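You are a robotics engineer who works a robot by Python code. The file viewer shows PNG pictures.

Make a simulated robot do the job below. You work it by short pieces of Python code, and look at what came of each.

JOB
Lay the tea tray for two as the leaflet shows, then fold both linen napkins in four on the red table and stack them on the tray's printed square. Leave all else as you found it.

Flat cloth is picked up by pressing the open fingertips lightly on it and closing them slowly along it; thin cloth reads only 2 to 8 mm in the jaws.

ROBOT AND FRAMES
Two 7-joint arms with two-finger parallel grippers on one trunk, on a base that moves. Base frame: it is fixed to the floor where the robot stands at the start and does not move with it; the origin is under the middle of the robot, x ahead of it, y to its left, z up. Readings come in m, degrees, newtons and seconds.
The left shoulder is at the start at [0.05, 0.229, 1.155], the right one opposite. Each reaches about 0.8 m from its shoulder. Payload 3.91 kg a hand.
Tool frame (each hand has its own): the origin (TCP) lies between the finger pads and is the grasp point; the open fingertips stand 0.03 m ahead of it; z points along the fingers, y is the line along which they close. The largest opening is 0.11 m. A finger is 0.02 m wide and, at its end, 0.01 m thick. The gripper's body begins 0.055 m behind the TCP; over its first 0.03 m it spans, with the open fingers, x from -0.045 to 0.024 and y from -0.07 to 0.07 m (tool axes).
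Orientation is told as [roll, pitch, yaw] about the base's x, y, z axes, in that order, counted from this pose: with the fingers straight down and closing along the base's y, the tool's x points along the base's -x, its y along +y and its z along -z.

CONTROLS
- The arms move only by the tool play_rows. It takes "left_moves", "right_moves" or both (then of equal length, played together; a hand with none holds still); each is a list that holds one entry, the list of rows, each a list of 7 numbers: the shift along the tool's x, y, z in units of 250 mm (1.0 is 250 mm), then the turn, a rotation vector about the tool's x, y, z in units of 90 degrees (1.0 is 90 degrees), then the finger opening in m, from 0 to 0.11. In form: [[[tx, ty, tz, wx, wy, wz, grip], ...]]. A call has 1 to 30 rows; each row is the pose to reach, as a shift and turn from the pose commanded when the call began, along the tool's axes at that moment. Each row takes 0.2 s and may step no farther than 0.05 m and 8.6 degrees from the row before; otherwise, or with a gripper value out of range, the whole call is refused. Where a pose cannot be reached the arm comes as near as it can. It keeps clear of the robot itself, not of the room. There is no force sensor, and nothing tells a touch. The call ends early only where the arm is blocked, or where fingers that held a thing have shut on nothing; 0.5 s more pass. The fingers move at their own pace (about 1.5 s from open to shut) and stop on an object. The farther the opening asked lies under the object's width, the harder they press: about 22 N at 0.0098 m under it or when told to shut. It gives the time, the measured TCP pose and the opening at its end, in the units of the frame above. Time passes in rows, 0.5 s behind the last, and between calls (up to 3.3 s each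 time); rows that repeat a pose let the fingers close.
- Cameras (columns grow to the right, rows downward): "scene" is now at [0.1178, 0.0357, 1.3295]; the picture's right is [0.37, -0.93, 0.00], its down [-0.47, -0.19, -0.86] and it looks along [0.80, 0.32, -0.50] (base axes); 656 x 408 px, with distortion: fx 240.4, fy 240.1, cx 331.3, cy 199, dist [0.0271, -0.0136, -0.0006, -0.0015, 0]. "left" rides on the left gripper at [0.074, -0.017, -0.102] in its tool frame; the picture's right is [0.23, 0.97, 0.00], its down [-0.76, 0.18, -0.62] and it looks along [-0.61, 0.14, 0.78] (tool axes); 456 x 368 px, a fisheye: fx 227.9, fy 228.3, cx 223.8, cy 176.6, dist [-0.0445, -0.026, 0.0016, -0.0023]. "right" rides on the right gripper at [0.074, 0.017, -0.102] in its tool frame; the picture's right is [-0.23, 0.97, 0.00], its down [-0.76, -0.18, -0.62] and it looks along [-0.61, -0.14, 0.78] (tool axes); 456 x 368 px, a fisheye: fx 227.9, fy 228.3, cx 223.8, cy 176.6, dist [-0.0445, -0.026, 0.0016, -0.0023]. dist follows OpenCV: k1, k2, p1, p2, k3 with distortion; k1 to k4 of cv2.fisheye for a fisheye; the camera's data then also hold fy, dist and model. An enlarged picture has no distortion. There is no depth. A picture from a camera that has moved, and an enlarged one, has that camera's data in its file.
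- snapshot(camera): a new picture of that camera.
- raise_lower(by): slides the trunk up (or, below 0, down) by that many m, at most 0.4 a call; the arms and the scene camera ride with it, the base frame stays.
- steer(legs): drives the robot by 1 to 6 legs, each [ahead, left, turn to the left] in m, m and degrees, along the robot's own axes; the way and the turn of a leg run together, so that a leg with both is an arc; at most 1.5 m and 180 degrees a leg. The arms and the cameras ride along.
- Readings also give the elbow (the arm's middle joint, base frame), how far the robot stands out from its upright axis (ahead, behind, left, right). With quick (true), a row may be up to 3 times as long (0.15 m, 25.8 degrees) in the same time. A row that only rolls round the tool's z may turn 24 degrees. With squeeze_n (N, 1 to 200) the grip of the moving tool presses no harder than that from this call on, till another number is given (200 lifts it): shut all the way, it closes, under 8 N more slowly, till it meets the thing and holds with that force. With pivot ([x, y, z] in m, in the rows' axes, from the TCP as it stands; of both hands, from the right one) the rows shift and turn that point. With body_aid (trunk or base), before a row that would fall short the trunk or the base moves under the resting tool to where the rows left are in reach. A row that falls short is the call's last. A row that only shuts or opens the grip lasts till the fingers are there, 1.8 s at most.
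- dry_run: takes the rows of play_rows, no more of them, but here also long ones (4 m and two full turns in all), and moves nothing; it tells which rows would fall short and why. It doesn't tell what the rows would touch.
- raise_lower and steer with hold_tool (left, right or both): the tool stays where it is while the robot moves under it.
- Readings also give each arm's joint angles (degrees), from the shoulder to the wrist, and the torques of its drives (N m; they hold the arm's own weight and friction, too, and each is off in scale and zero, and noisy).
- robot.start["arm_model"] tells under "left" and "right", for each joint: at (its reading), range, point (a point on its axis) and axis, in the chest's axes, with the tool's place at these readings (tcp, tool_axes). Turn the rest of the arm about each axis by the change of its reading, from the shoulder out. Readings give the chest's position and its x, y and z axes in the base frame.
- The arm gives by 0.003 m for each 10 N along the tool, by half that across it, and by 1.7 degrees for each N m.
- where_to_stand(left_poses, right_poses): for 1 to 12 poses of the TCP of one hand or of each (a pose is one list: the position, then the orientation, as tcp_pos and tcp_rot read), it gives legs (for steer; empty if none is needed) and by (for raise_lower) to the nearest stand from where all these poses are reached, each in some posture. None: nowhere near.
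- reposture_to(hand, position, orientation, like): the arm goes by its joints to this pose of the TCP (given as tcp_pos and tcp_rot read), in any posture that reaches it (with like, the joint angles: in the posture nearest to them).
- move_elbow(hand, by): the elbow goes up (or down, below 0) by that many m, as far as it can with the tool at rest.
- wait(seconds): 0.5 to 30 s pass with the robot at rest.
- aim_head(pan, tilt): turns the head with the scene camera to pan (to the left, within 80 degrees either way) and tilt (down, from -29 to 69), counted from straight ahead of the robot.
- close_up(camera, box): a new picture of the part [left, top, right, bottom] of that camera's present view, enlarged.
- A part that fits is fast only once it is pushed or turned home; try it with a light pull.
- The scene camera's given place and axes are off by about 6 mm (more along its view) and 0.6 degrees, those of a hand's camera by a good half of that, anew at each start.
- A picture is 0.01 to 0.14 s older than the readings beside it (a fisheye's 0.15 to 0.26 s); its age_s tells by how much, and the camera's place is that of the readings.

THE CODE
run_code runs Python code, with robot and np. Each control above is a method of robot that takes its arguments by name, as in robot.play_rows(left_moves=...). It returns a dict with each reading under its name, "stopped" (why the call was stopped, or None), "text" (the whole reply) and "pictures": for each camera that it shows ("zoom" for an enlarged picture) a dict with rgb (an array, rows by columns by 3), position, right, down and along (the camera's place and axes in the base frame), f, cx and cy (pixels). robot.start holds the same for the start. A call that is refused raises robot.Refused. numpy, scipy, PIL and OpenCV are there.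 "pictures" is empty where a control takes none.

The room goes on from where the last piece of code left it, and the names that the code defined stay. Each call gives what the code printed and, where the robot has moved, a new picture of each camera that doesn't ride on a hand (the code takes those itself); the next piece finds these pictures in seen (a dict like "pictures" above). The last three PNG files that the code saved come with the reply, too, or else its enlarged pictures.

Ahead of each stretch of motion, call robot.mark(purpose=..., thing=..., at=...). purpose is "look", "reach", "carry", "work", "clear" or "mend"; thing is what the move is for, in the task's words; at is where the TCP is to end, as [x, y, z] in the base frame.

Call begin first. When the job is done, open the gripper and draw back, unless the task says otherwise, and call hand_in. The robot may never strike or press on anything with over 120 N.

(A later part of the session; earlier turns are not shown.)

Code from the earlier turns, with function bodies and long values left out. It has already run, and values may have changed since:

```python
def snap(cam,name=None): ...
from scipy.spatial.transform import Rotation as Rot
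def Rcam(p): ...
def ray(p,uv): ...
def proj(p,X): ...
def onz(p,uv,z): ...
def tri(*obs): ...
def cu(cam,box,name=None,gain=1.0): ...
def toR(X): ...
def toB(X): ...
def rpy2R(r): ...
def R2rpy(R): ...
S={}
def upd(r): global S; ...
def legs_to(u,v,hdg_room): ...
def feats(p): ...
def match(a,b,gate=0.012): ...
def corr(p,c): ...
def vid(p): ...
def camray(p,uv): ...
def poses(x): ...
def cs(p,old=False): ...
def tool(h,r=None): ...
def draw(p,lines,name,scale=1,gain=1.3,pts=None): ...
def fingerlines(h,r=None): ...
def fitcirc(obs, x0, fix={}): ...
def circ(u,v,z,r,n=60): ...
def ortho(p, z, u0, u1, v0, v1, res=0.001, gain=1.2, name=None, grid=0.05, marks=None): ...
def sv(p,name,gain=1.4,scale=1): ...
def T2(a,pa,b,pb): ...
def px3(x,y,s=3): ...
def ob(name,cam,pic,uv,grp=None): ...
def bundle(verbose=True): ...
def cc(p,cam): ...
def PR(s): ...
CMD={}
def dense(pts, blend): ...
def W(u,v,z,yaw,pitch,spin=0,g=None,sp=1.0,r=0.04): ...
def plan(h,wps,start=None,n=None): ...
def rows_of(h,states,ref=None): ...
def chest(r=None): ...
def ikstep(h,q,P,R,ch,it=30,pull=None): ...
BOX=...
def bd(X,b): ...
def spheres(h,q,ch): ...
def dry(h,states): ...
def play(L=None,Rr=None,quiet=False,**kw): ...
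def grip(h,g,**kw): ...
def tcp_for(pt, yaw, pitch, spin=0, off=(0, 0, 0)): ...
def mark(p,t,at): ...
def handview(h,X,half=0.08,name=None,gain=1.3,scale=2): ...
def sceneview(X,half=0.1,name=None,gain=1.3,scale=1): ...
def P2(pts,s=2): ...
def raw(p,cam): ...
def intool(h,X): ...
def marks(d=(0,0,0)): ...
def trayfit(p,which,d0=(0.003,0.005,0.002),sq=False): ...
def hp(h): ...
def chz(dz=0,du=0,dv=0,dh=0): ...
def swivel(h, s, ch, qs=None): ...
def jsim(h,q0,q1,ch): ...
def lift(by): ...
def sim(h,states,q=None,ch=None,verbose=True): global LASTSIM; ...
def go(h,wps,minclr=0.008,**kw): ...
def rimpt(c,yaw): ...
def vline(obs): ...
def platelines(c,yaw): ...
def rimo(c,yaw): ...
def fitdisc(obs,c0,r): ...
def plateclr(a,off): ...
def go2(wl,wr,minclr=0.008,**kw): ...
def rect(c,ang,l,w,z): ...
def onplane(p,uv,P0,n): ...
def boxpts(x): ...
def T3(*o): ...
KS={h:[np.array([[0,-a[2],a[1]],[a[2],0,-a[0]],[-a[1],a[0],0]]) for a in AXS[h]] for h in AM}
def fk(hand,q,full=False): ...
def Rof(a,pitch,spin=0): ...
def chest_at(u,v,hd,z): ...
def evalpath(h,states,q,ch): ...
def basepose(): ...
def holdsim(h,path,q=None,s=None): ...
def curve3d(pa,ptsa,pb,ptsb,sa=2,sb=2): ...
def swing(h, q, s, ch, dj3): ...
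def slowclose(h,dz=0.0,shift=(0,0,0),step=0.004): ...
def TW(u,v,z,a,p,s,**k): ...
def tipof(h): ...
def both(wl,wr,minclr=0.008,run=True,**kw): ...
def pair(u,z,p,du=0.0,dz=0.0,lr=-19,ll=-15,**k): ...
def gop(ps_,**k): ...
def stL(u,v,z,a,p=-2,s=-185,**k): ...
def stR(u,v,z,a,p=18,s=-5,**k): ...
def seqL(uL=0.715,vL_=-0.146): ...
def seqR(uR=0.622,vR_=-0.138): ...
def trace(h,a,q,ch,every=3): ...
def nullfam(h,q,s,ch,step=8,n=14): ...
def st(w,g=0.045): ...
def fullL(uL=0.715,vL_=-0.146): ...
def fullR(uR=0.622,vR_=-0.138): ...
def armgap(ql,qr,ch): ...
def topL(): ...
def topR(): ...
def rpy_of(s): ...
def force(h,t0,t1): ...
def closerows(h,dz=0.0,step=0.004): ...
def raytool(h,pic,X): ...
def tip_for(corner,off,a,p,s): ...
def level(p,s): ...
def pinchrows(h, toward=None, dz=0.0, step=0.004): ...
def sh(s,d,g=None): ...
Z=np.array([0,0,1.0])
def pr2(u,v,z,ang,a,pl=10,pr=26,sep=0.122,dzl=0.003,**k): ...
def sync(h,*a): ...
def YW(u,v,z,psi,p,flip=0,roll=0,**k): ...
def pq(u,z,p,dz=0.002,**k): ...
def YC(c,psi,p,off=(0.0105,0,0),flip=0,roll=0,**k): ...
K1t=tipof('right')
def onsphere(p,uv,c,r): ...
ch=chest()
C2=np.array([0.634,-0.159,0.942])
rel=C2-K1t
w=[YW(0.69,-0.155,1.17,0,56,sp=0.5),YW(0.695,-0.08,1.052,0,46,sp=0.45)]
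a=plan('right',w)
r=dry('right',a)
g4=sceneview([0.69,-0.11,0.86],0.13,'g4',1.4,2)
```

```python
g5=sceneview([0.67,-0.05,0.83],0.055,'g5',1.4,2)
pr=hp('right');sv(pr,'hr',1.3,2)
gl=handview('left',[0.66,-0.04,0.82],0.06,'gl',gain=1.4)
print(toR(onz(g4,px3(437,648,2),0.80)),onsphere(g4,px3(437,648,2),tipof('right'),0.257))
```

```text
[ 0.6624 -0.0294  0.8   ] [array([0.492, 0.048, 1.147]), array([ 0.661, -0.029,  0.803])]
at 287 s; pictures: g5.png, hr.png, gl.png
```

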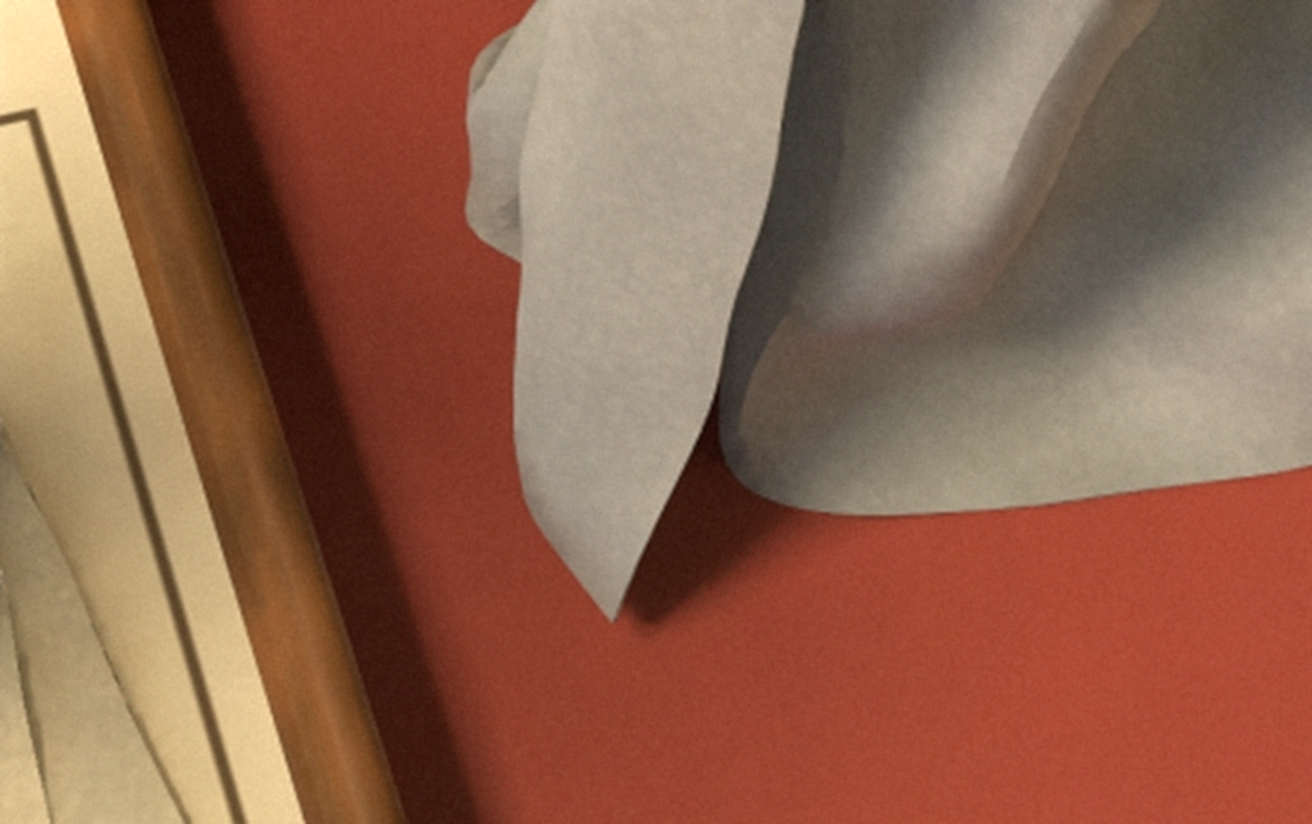

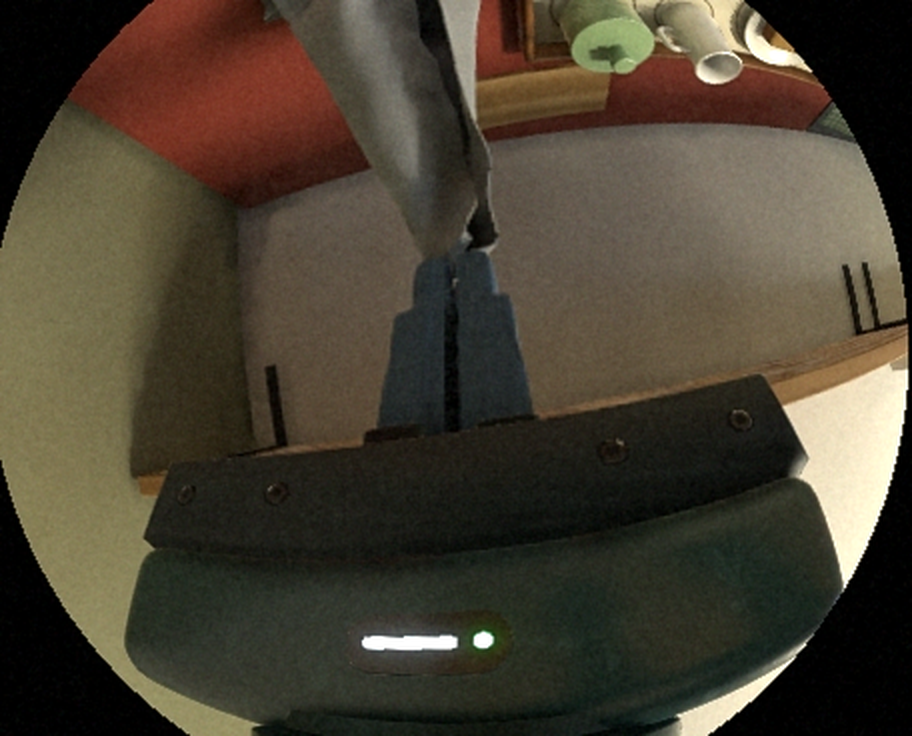

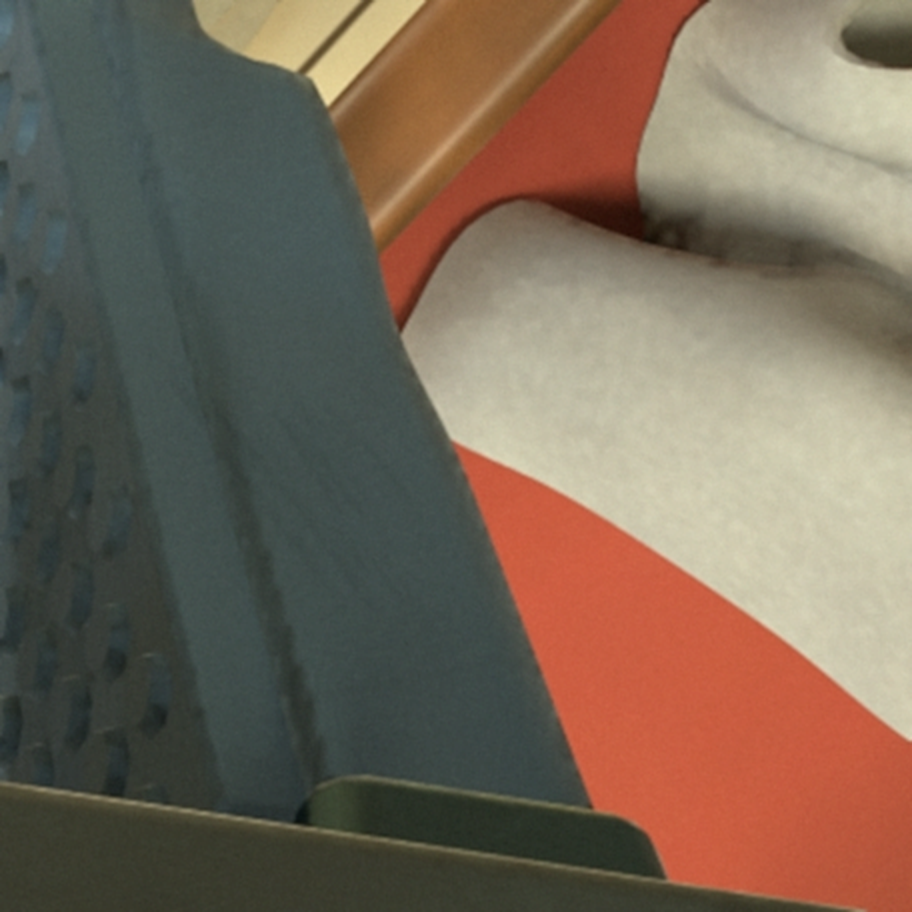

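```python
BOX['rimR']=([0.565,-0.003,0.79],[0.885,0.013,0.822]);BOX['rimN']=([0.565,-0.003,0.79],[0.583,0.47,0.822])
ch=chest()
for psl,ro in[(-5,0),(-5,6),(-15,6)]:
    wl=[YW(0.63,0.08,0.93,psl-15,30,flip=-60,g=0.02,r=0.08),YW(0.615,-0.03,0.86,psl,55,roll=ro,g=0.02),YW(0.679,-0.035,0.813,psl,55,roll=ro)]
    a=plan('left',wl);q=sim('left',a);qq=np.array(S['left_joint angles']);gaps=[]
    for s in a: qq=ikstep('left',qq,*PR(s),ch)[0];gaps.append(armgap(qq,S['right_joint angles'],ch))
    print(min(gaps),gaps[-1],a[-1].round(2))
```

```text
left n 22 err 0.0001 margin 16 q [ 39.  -2. -95.  72. -15. -84. 105.] elbow [0.527 0.264 1.035] {('cam', 'table'): (0.015, 21), ('body', 'rimR'): (0.028, 21), ('body', 'rimN'): (0.027, 21)}
(0.041, 'wrist', 'cam') (0.075, 'wrist', 'cam') [ 0.65 -0.03  0.83 -4.09 54.9  -2.87  0.02]
left n 23 err 0.0001 margin 11 q [ 39.  -7. -95.  66. -12. -88. 105.] elbow [0.52  0.24  1.039] {('cam', 'table'): (0.013, 22), ('body', 'rimR'): (0.028, 22), ('body', 'rimN'): (0.028, 22)}
(0.029, 'wrist', 'fore') (0.071, 'wrist', 'cam') [ 0.65 -0.04  0.83  1.9  55.2  -2.87  0.02]
left n 22 err 0.0001 margin 18 q [ 38.  -0. -94.  74. -16. -82.  98.] elbow [0.526 0.274 1.032] {('cam', 'table'): (0.014, 21), ('cam', 'rimR'): (0.027, 21), ('cam', 'rimN'): (0.027, 21), ('body', 'rimR'): (0.029, 21)}
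(0.048, 'wrist', 'cam') (0.078, 'wrist', 'cam') [ 0.65 -0.03  0.83 -6.31 54.98 -8.59  0.02]
at 287 s; pictures: none, as the robot has not moved
```

```python
mark('reach','grey linen napkin',[0.655,-0.033,0.83])
wl=[YW(0.62,0.09,0.92,-23,30,flip=-60,g=0.02,r=0.08),YW(0.63,-0.028,0.848,-8,55,roll=4,g=0.02)]
a=plan('left',wl);r=dry('left',a);assert 'every row' in r['text']
go('left',wl)
gl=handview('left',[0.668,-0.034,0.815],0.05,'gl',gain=1.5)
g5=sceneview([0.67,-0.05,0.83],0.055,'g5',1.4,2)
print(tipof('left'))
```

```text
every row is in reach
left n 21 err 0.0001 margin 18 q [ 36.  -1. -95.  83. -17. -96. 100.] elbow [0.517 0.27  1.027] {}
left tcp [ 0.6056 -0.0269  0.8646] err [ 0.0001 -0.0002 -0.0006] 0.3 w 0.021 elb [0.516 0.27  1.026] [36.3, -1.5, -94.6, 83.2, -17.1, -96.1, 100.1]
[ 0.6301 -0.0281  0.8474]
at 292 s; pictures: scene, gl.png, g5.png
```

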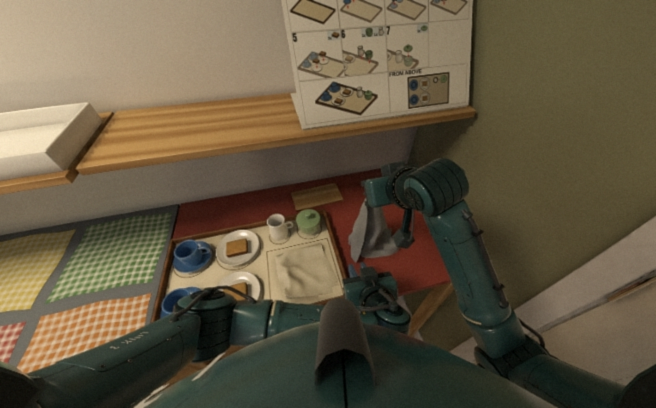

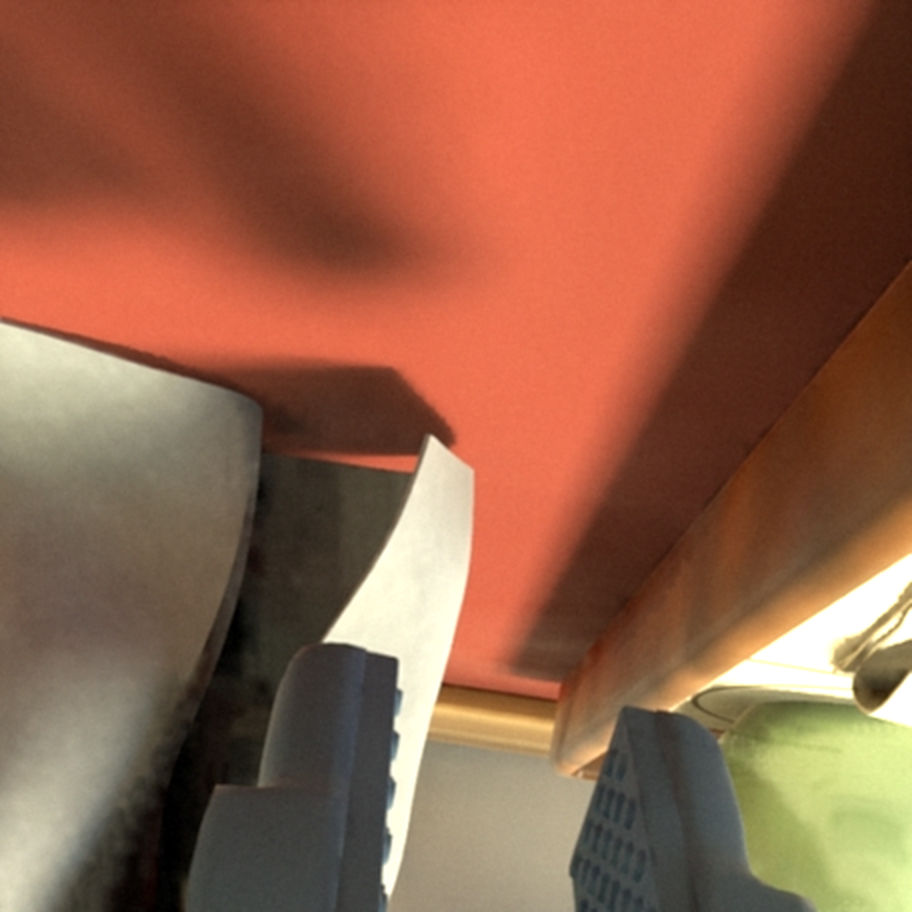

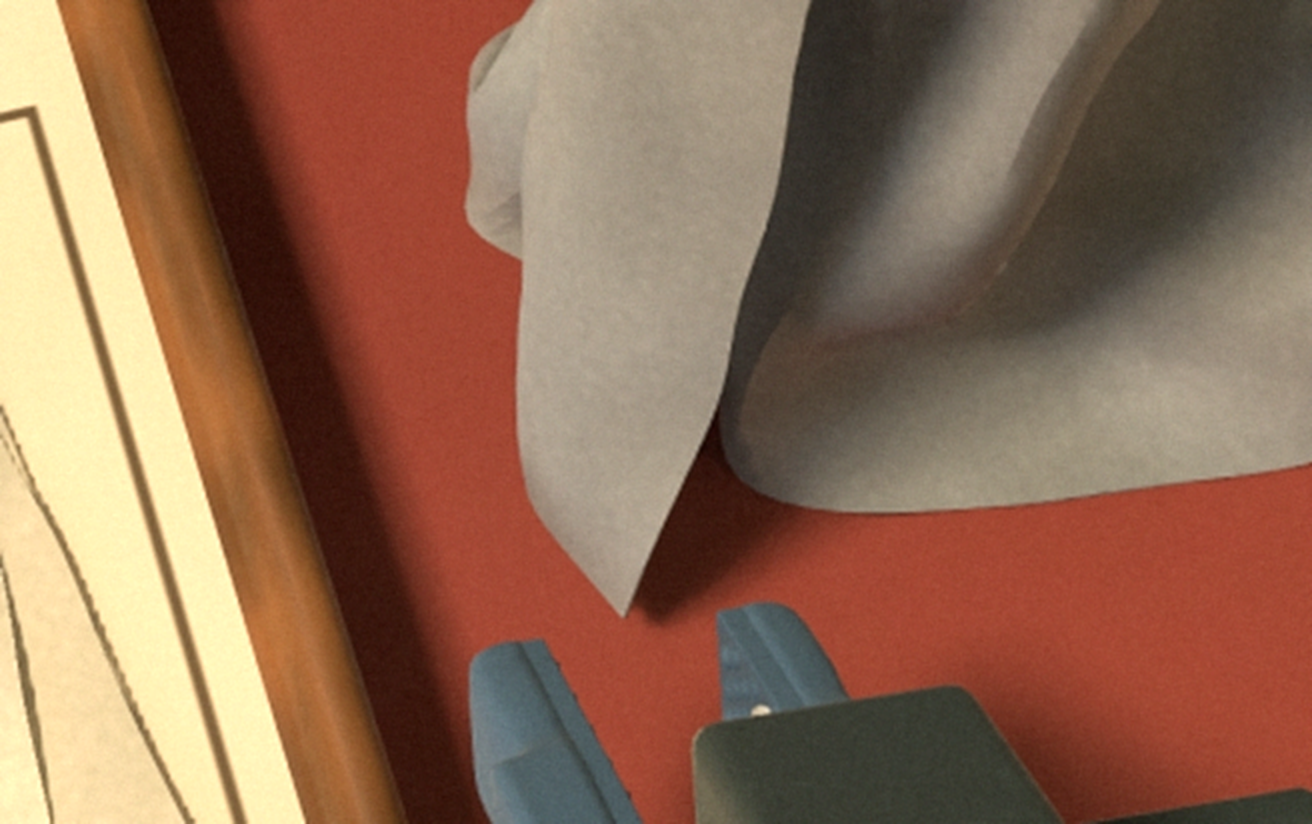

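```python
print('corner',T3((gl,(430,435),2),(g5,(625,616),2)))
print('bottom',T3((gl,(472,470),2),(g5,(530,500),2)))
e=curve3d(gl,[(415,475),(390,535),(355,595),(328,638)],g5,[(625,616),(650,550),(680,490),(715,415),(735,330),(765,235),(790,100),(808,0)])
print('tray foot',[toR(onz(gl,px3(*uv,2),0.802)).round(4) for uv in[(910,265),(750,445),(600,630)]])
print('fold',toR(onz(gl,px3(260,405,2),0.803)),toR(onz(g5,px3(730,470,2),0.80)))
print('finger check',T3((gl,(398,657),2),(g5,(718,612),2)),T3((gl,(620,708),2),(g5,(541,641),2)))
P,R=tool('left');print([toR(P+R@[x,y,0.03]).round(4) for x in(0.0084,-0.0108) for y in(-0.0105,0.0105)])
```

```text
corner (array([ 0.6554, -0.0393,  0.8085]), 0.0001)
bottom (array([ 0.6772, -0.0333,  0.8053]), 0.0001)
(207.25, 237.25) [ 0.6558 -0.0403  0.8132] 0.0
(194.75, 267.25) [ 0.657  -0.0422  0.8202] 0.0
(177.25, 297.25) [ 0.659  -0.0454  0.8274] 0.0
(163.75, 318.75) [ 0.6608 -0.0481  0.8326] 0.0
tray foot [array([0.6096, 0.0001, 0.802 ]), array([ 0.6602, -0.0006,  0.802 ]), array([0.7867, 0.0002, 0.802 ])]
fold [ 0.6723 -0.0614  0.803 ] [ 0.677  -0.0631  0.8   ]
finger check (array([ 0.6381, -0.0415,  0.8378]), 0.0025) (array([ 0.6388, -0.0175,  0.8396]), 0.0028)
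[array([ 0.6245, -0.0379,  0.8401]), array([ 0.6262, -0.017 ,  0.841 ]), array([ 0.6355, -0.0394,  0.8559]), array([ 0.6371, -0.0185,  0.8567])]
at 292 s; pictures: none, as the robot has not moved
```

```python
wl=[YW(0.648,-0.042,0.831,-2,55,roll=10,g=0.026,r=0.012,sp=0.4),YW(0.676,-0.0395,0.8122,-2,55,roll=10,sp=0.3)]
a=plan('left',wl);print(armgap(sim('left',a),S['right_joint angles'],chest()));r=dry('left',a);assert 'every row' in r['text']
go('left',wl)
gl=handview('left',[0.668,-0.04,0.815],0.045,'gl',gain=1.5)
g5=sceneview([0.67,-0.05,0.83],0.055,'g5',1.4,2)
```

```text
left n 7 err 0.0000 margin 10 q [ 37. -13. -90.  57. -15. -91. 104.] elbow [0.496 0.212 1.036] {('cam', 'table'): (0.011, 6), ('body', 'rimR'): (0.028, 6), ('body', 'rimN'): (0.028, 6)}
(0.061, 'wrist', 'fore')
every row is in reach
left n 7 err 0.0000 margin 10 q [ 37. -13. -90.  57. -15. -91. 104.] elbow [0.496 0.212 1.036] {('cam', 'table'): (0.011, 6), ('body', 'rimR'): (0.028, 6), ('body', 'rimN'): (0.028, 6)}
left tcp [ 0.6523 -0.0439  0.8296] err [0.0007 0.     0.0005] 0.2 w 0.0253 elb [0.495 0.212 1.036] [36.1, -12.9, -89.4, 56.7, -16.0, -90.5, 102.9]
at 294 s; pictures: scene, gl.png, g5.png
```

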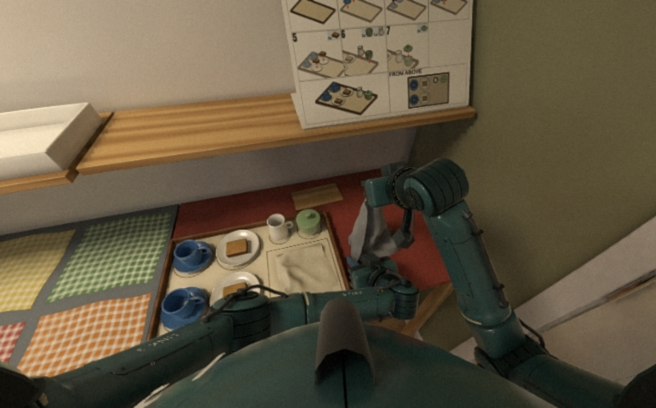

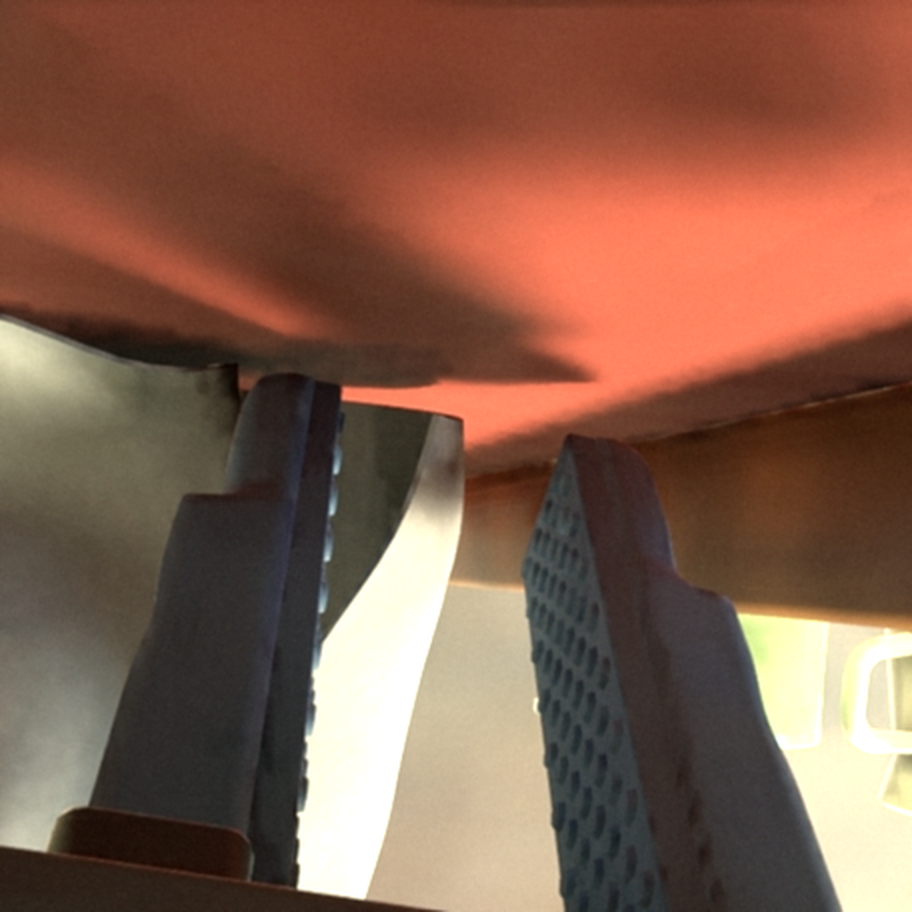

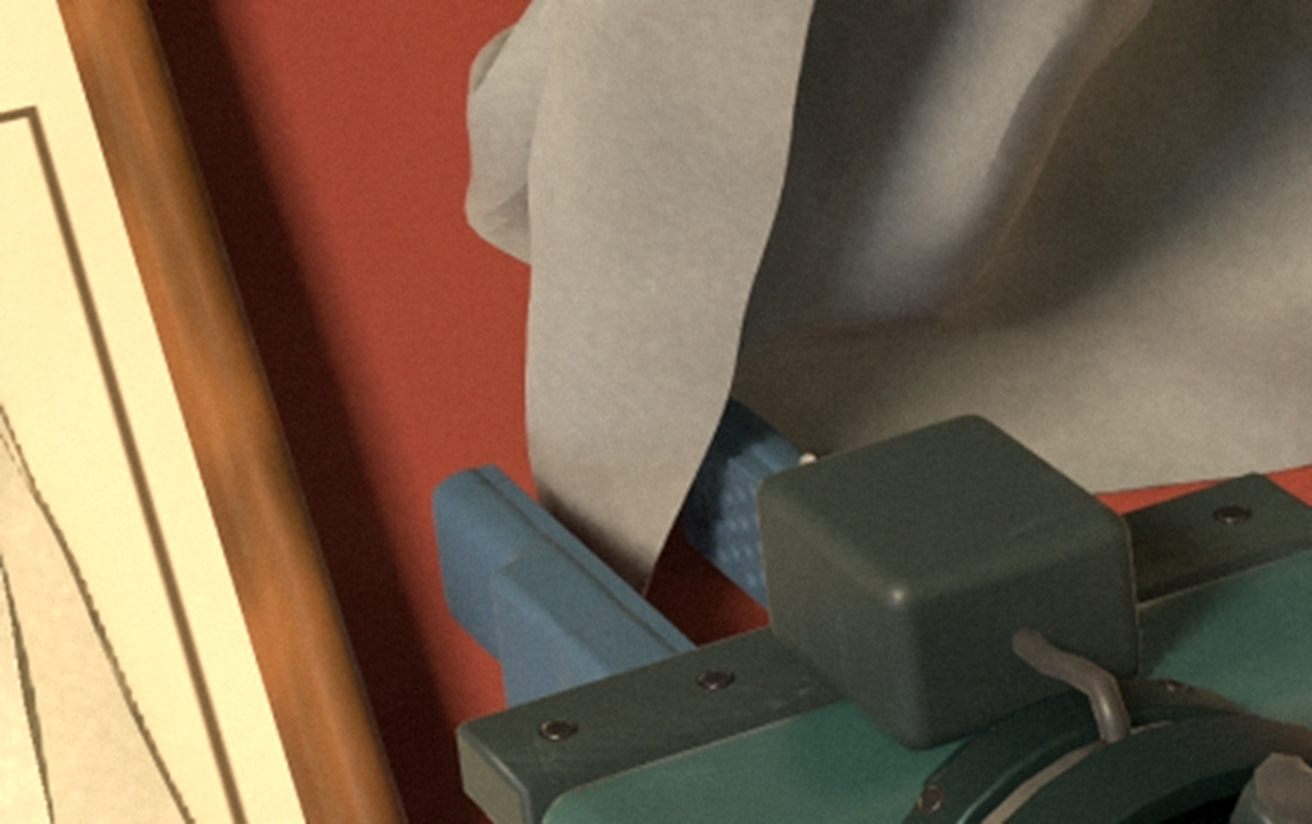

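```python
mark('work','grey linen napkin',CMD['left'])
play(L=[sh(CMD['left'],Z*0.0003,0.018),sh(CMD['left'],Z*0.0006,0.0128),sh(CMD['left'],Z*0.001,0.0)])
gl=handview('left',[0.668,-0.04,0.815],0.045,'gl',gain=1.5)
from scipy.interpolate import PchipInterpolator
def plan2(prs,sp=0.7,start=None,acc=0.35):
    s0=start or (CMD['left'],CMD['right']);gl_,gr_=s0[0][6],s0[1][6];K=[np.r_[s0[0],s0[1]]]
    for a,b in prs:
        gl_=gl_ if a['g'] is None else a['g'];gr_=gr_ if b['g'] is None else b['g'];K.append(np.r_[a['s'],gl_,b['s'],gr_])
    K=np.array(K)
    def steps(D):
        o=[]
        for k in(0,7):
            Rs=Rot.from_matrix(np.array([Rof(*d[k+3:k+6]) for d in D]));o+=[np.linalg.norm(np.diff(D[:,k:k+3],axis=0),axis=1)/0.047,np.degrees((Rs[:-1].inv()*Rs[1:]).magnitude())/8.1]
        return np.maximum(np.max(o,0),1e-7)
    s=np.r_[0,np.cumsum(steps(K))];D=PchipInterpolator(s,K)(np.linspace(0,s[-1],200)) if len(K)>2 else np.linspace(K[0],K[1],200);ds=steps(D)
    v=np.full(200,sp);v[0]=v[-1]=0.08
    for i in range(1,200): v[i]=min(v[i],np.sqrt(v[i-1]**2+2*acc*ds[i-1]))
    for i in range(198,-1,-1): v[i]=min(v[i],np.sqrt(v[i+1]**2+2*acc*ds[i]))
    t=np.r_[0,np.cumsum(ds/((v[1:]+v[:-1])/2))];ts=np.linspace(0,t[-1],int(np.ceil(t[-1]))+1)[1:]
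    A=np.array([np.interp(ts,t,D[:,k]) for k in range(14)]).T;return A[:,:7],A[:,7:]
def tips(A): return np.array([toR(PR(s)[0]+PR(s)[1]@[0,0,0.03]) for s in A])
def check2(A,B,q=None,ch=None):
    ch=ch or chest();ql,qr=q or (S['left_joint angles'],S['right_joint angles']);sim('left',A,q=ql,ch=ch);ok=LASTSIM[0]<0.002 and LASTSIM[2]>=0.008;sim('right',B,q=qr,ch=ch);ok&=LASTSIM[0]<0.002 and LASTSIM[2]>=0.008;g=[]
    for a,b in zip(A,B): ql=ikstep('left',ql,*PR(a),ch)[0];qr=ikstep('right',qr,*PR(b),ch)[0];g.append(armgap(ql,qr,ch))
    print('gap',min(g),'sep',np.linalg.norm(tips(A)-tips(B),axis=1).round(3),ok);return ql,qr,ok
vL,vR=-0.055,-0.285
def pq(u,z,p,pl=None,dz=0.004,du=0.0,al=-3,**k): return TW(u+du,vL,z+dz,al,p-8 if pl is None else pl,-90,**k),YW(u,vR,z,-10,p,**k)
spread=[(TW(0.665,-0.045,0.88,3,47,-25),YW(0.665,-0.17,1.06,-3,44)),(TW(0.62,-0.05,0.99,0,39,-60),YW(0.615,-0.255,1.085,-7,42)),pq(0.575,1.10,40)]
A_,B_=plan2(spread);ql,qr,ok=check2(A_,B_);dry('left',A_);dry('right',B_)
sweep=[pq(0.578,1.065,40),pq(0.625,1.035,43),pq(0.69,0.995,44),pq(0.755,0.945,46),pq(0.80,0.895,45)]
A2,B2=plan2(sweep,start=(A_[-1],B_[-1]));ql2,qr2,ok=check2(A2,B2,q=(ql,qr))
arc=[pq(0.76,0.915,43),pq(0.70,0.915,40),pq(0.65,0.875,38),pq(0.63,0.815,36)]
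A3,B3=plan2(arc,start=(A2[-1],B2[-1]));check2(A3,B3,q=(ql2,qr2))
```

```text
left tcp [ 0.6518 -0.0438  0.8299] err [ 0.0002  0.0001 -0.0002] 0.3 w 0.0018 elb [0.496 0.213 1.035] [36.1, -12.8, -89.3, 56.9, -16.0, -90.6, 102.8]
left n 19 err 0.0001 margin 0 q [  83.   -8.  -83.  105.   56. -115.   28.] elbow [0.623 0.203 1.241] {('cam', 'table'): (0.017, 0)}
right n 19 err 0.0001 margin 5 q [  13.   28.   15.  137.   37. -110.    9.] elbow [ 0.271 -0.267  1.017] {}
gap (0.027, 'wrist', 'cam') sep [0.24  0.234 0.228 0.224 0.221 0.219 0.218 0.219 0.221 0.223 0.225 0.226
 0.226 0.226 0.227 0.227 0.229 0.23  0.23 ] True
left hand would fall short: row 8, 9, 10, 11, 12, 13, 14, 15, 16, 17, 18, 19 (row 8: the arm would meet the other arm; short by 0.019 m and 6.0 degrees; the last pose is in reach with the trunk moved by -0.15 m; with body_aid the robot looks for a place from which the rows are in reach)
every row is in reach
left n 12 err 0.0000 margin 1 q [  70.   -2. -101.   63.   37.  -70.    6.] elbow [0.62  0.238 1.168] {}
right n 12 err 0.0000 margin 7 q [ 25.  12.  -7.  78.  15. -57.  -1.] elbow [ 0.355 -0.198  1.008] {}
gap (0.096, 'wrist', 'wrist') sep [0.23 0.23 0.23 0.23 0.23 0.23 0.23 0.23 0.23 0.23 0.23 0.23] True
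left n 9 err 0.0000 margin 18 q [  59.   -5. -107.   78.   33.  -79.   23.] elbow [0.589 0.233 1.115] {}
right n 9 err 0.0000 margin 36 q [ -3.  19.  -0. 100.  20. -60.  -2.] elbow [ 0.21  -0.197  0.981] {}
gap (0.097, 'wrist', 'wrist') sep [0.23 0.23 0.23 0.23 0.23 0.23 0.23 0.23 0.23] True
at 295 s; pictures: scene, gl.png
```

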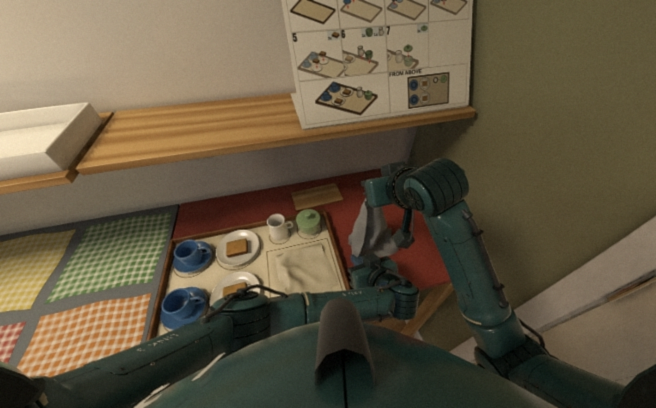

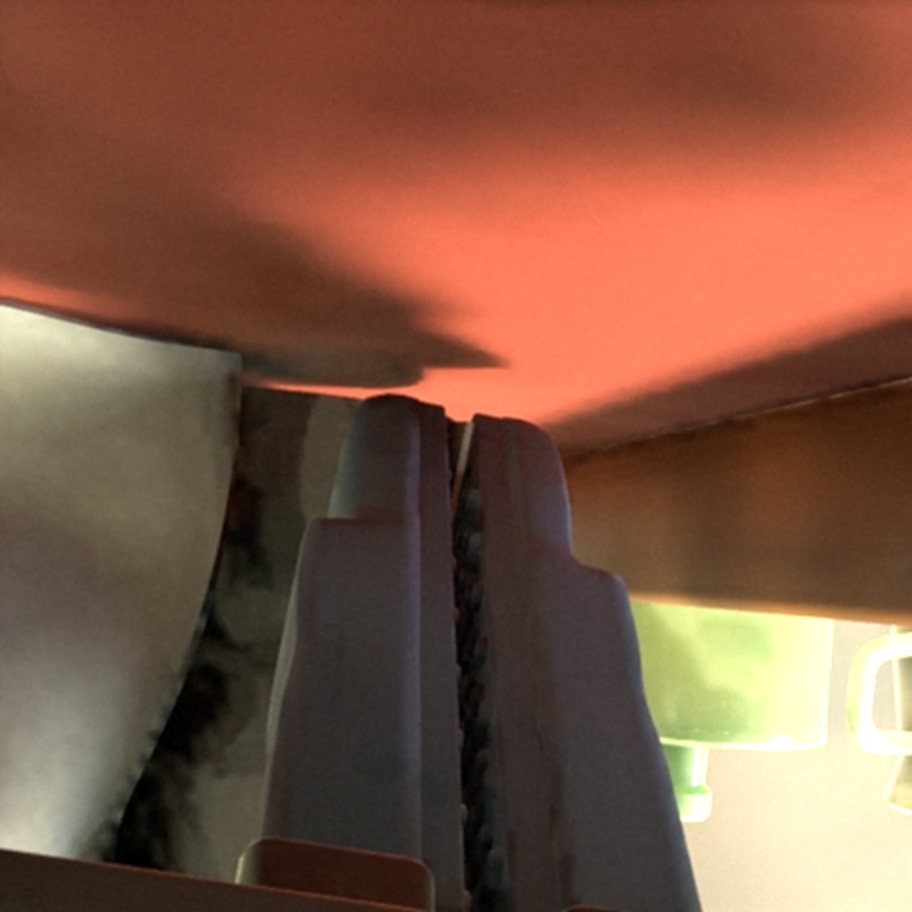

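```python
def dry2(A,B):
    idx=np.arange(len(A)) if len(A)<=30 else np.linspace(0,len(A)-1,30).round().astype(int)
    r=robot.dry_run(left_moves=[rows_of('left',A[idx])],right_moves=[rows_of('right',B[idx])]);print(r['text']);return 'every row' in r['text']
spread=[(TW(0.668,-0.047,0.875,-2,47,-22),YW(0.665,-0.19,1.045,-1,44)),(TW(0.625,-0.05,0.985,-9,42,-58),YW(0.62,-0.265,1.075,-6,42)),pq(0.578,1.095,41,pl=40,al=-13)]
A_,B_=plan2(spread);ql,qr,ok=check2(A_,B_);ok&=dry2(A_,B_)
if ok:
    mark('work','grey linen napkin',A_[-1])
    play(L=A_,Rr=B_)
    z=sceneview([0.58,-0.17,0.97],0.2,'z1',1.3,2);sv(hp('left'),'hl',1.3,2);sv(hp('right'),'hr',1.3,2)
```

```text
left n 19 err 0.0000 margin 0 q [  75.   -5.  -84.  115.   37. -115.   23.] elbow [0.624 0.224 1.199] {('cam', 'table'): (0.017, 0)}
right n 19 err 0.0001 margin 7 q [  11.   30.   14.  137.   38. -106.   11.] elbow [ 0.259 -0.272  1.018] {}
gap (0.041, 'wrist', 'cam') sep [0.239 0.233 0.227 0.225 0.223 0.222 0.223 0.225 0.228 0.231 0.233 0.233
 0.232 0.232 0.231 0.231 0.231 0.23  0.23 ] True
every row is in reach
left tcp [ 0.5587 -0.0484  1.1218] err [-0.0005 -0.0002  0.0004] 0.3 w 0.0018 elb [0.632 0.224 1.236] [82.3, -4.2, -88.0, 115.2, 43.8, -110.0, 29.3]
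right tcp [ 0.5581 -0.2817  1.1174] err [-0.0005 -0.0001 -0.0002] 0.2 w 0.0018 elb [ 0.237 -0.298  1.038] [8.7, 37.0, 12.3, 137.3, 41.7, -101.4, 16.5]
at 301 s; pictures: scene, z1.png, hl.png, hr.png
```

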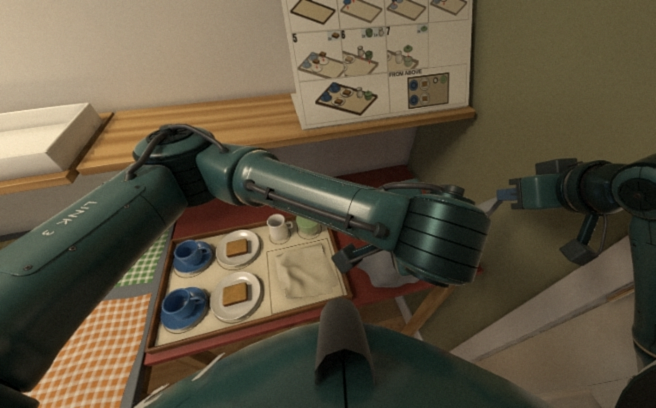

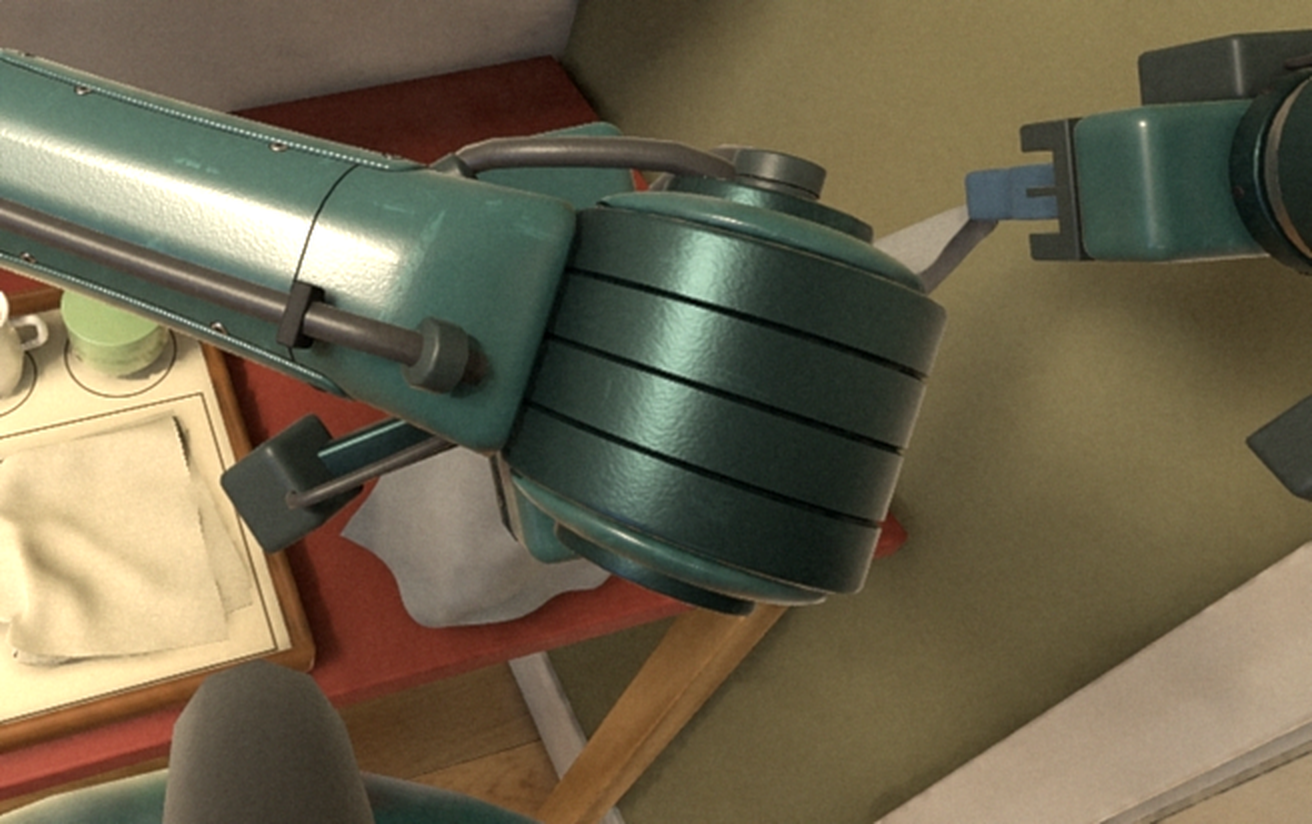

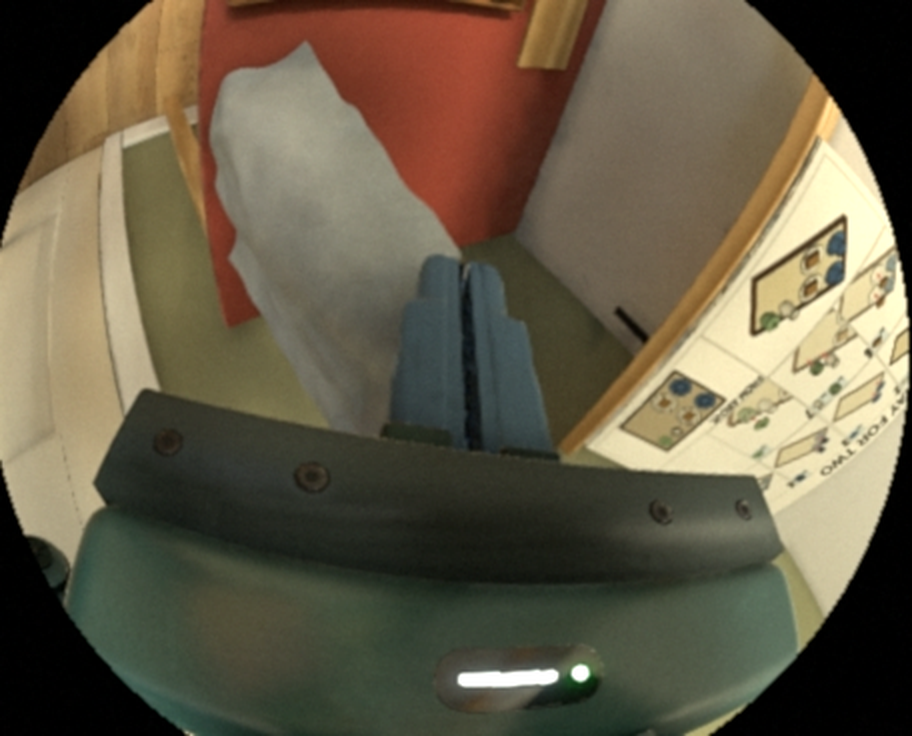

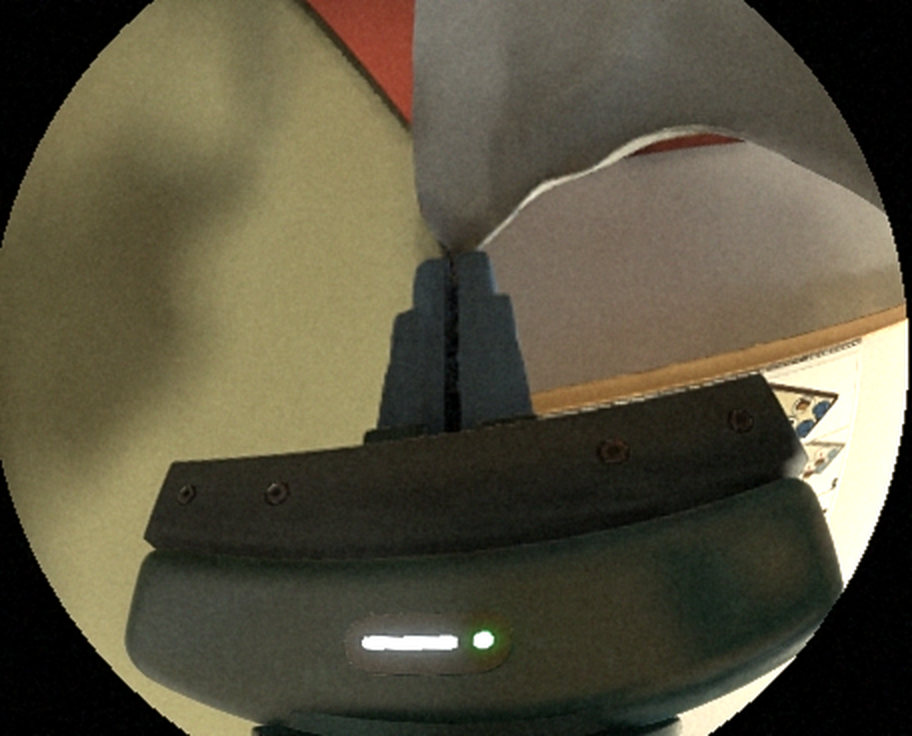

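```python
pl=hp('left');pr=hp('right')
def onu(p,uv,u):
    d=toR(ray(p,uv)[0]);o=toR(p['position']);return o+d*(u-o[0])/d[0]
E=np.array([onu(pr,px3(*uv,2),0.578) for uv in[(480,247),(540,187),(600,163),(650,135),(700,128),(745,140),(800,165),(880,208)]]);print(E.round(3),tipof('left'),tipof('right'))
print('BL',T3((pl,(307,43),2),(z,(343,535),2)),'bulge',T3((pl,(222,75),2),(z,(420,622),2)))
zl=handview('left',[0.59,-0.17,0.86],0.13,'hl',gain=1.4)
z2=sceneview([0.59,-0.15,0.84],0.1,'z1',1.4,2)
```

```text
[[ 0.578 -0.276  1.084]
 [ 0.578 -0.252  1.067]
 [ 0.578 -0.229  1.063]
 [ 0.578 -0.208  1.055]
 [ 0.578 -0.187  1.055]
 [ 0.578 -0.17   1.062]
 [ 0.578 -0.148  1.074]
 [ 0.578 -0.103  1.094]] [ 0.5775 -0.0552  1.0994] [ 0.5775 -0.2851  1.0948]
BL (array([ 0.705 , -0.0815,  0.6585]), 0.0065) bulge (array([ 0.5682, -0.0615,  0.8222]), 0.0017)
at 302 s; pictures: hl.png, z1.png
```

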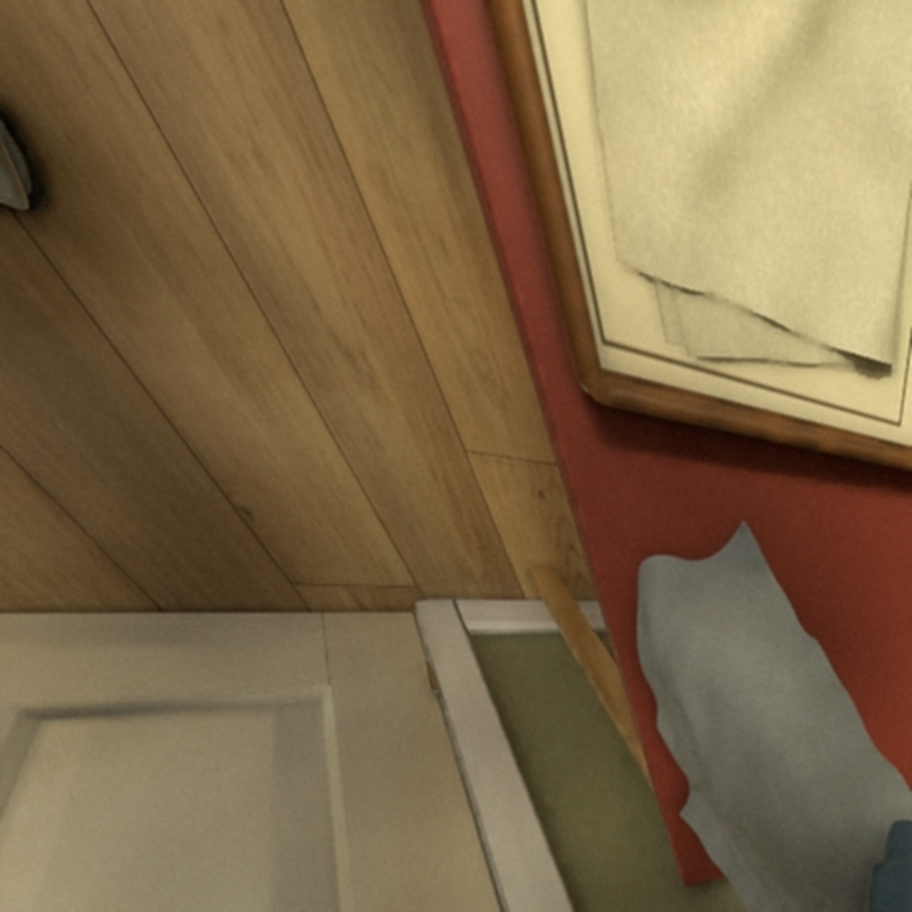

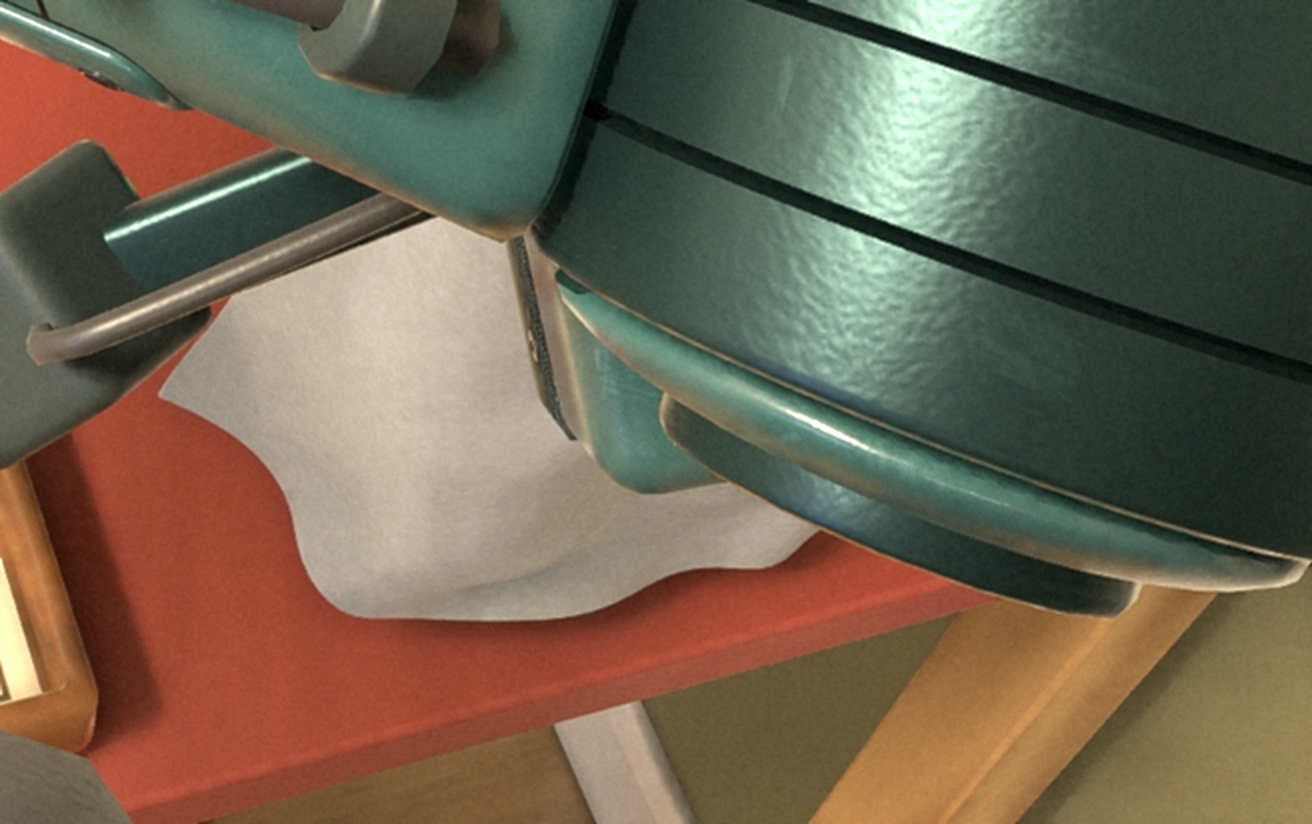

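```python
def pq(u,z,p,pl=None,dz=0.004,du=0.0,al=-8,vl=-0.054,vr=-0.296,psr=-10,**k): return TW(u+du,vl,z+dz,al,p-4 if pl is None else pl,-90,**k),YW(u,vr,z,psr,p,**k)
taut=[pq(0.578,1.088,42,pl=40,al=-13,vl=-0.045,vr=-0.287)]
A1,B1=plan2(taut,sp=0.3);ql,qr,ok=check2(A1,B1)
sweep=[pq(0.585,1.062,42,pl=40,al=-13,vl=-0.047,vr=-0.289),pq(0.63,1.035,43,pl=40,al=-12,vl=-0.052,vr=-0.294),pq(0.695,0.995,44,al=-10),pq(0.76,0.945,46),pq(0.805,0.895,45)]
A2,B2=plan2(sweep,start=(A1[-1],B1[-1]),sp=0.6);ql2,qr2,ok2=check2(A2,B2,q=(ql,qr));print(evalpath('right',np.r_[B1,B2],S['right_joint angles'],chest())[:5])
trace('right',np.r_[B1,B2],np.array(S['right_joint angles']),chest(),every=2)
dry2(np.r_[A1,A2],np.r_[B1,B2])
```

```text
left n 2 err 0.0001 margin 5 q [  82.   -3.  -89.  117.   43. -110.   30.] elbow [0.634 0.233 1.232] {}
right n 2 err 0.0001 margin 7 q [  6.  36.  13. 137.  41. -99.  15.] elbow [ 0.229 -0.293  1.033] {}
gap (0.131, 'body', 'housing') sep [0.236 0.242] True
left n 13 err 0.0000 margin 6 q [  70.    1. -103.   68.   31.  -65.   11.] elbow [0.625 0.257 1.167] {}
right n 13 err 0.0000 margin 7 q [ 27.  17. -13.  76.  19. -54.   4.] elbow [ 0.356 -0.225  1.021] {}
gap (0.126, 'wrist', 'wrist') sep [0.242 0.242 0.242 0.242 0.242 0.242 0.242 0.242 0.242 0.242 0.242 0.242
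 0.242] True
(np.float64(0.0), 7, 4, np.float64(0.023), np.float64(0.301))
0 [ 0.56 -0.28  1.11 -6.61 41.07 -7.52] [   8.   37.   13.  137.   41. -100.   16.] elb [ 0.233 -0.296  1.035] chest [ 0.102 -0.418 -0.241] 0.0001
2 [ 0.56 -0.28  1.1  -6.67 41.56 -7.47] [  5.  36.  13. 137.  39. -97.  14.] elb [ 0.222 -0.288  1.03 ] chest [ 0.089 -0.413 -0.247] 0.0000
4 [ 0.59 -0.29  1.07 -6.75 42.16 -7.4 ] [  5.  33.   7. 130.  34. -89.  12.] elb [ 0.228 -0.278  1.022] chest [ 0.092 -0.401 -0.255] 0.0000
6 [ 0.64 -0.29  1.04 -6.86 42.99 -7.3 ] [ 10.  31.   0. 120.  29. -83.  11.] elb [ 0.255 -0.27   1.018] chest [ 0.116 -0.387 -0.259] 0.0000
8 [ 0.68 -0.29  1.01 -6.95 43.76 -7.2 ] [ 15.  27.  -5. 110.  25. -76.   9.] elb [ 0.282 -0.259  1.015] chest [ 0.14  -0.37  -0.262] 0.0000
10 [ 0.72 -0.29  0.98 -7.15 45.33 -7.01] [ 19.  24.  -8.  98.  22. -67.   7.] elb [ 0.307 -0.245  1.013] chest [ 0.16  -0.35  -0.264] 0.0000
12 [ 0.76 -0.29  0.94 -7.15 45.34 -7.01] [ 23.  20. -11.  85.  20. -59.   5.] elb [ 0.335 -0.233  1.016] chest [ 0.184 -0.331 -0.261] 0.0000
14 [ 0.78 -0.29  0.92 -7.05 44.56 -7.11] [ 27.  17. -13.  76.  19. -54.   4.] elb [ 0.356 -0.225  1.021] chest [ 0.202 -0.318 -0.256] 0.0000
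every row is in reach
at 302 s; pictures: scene
```

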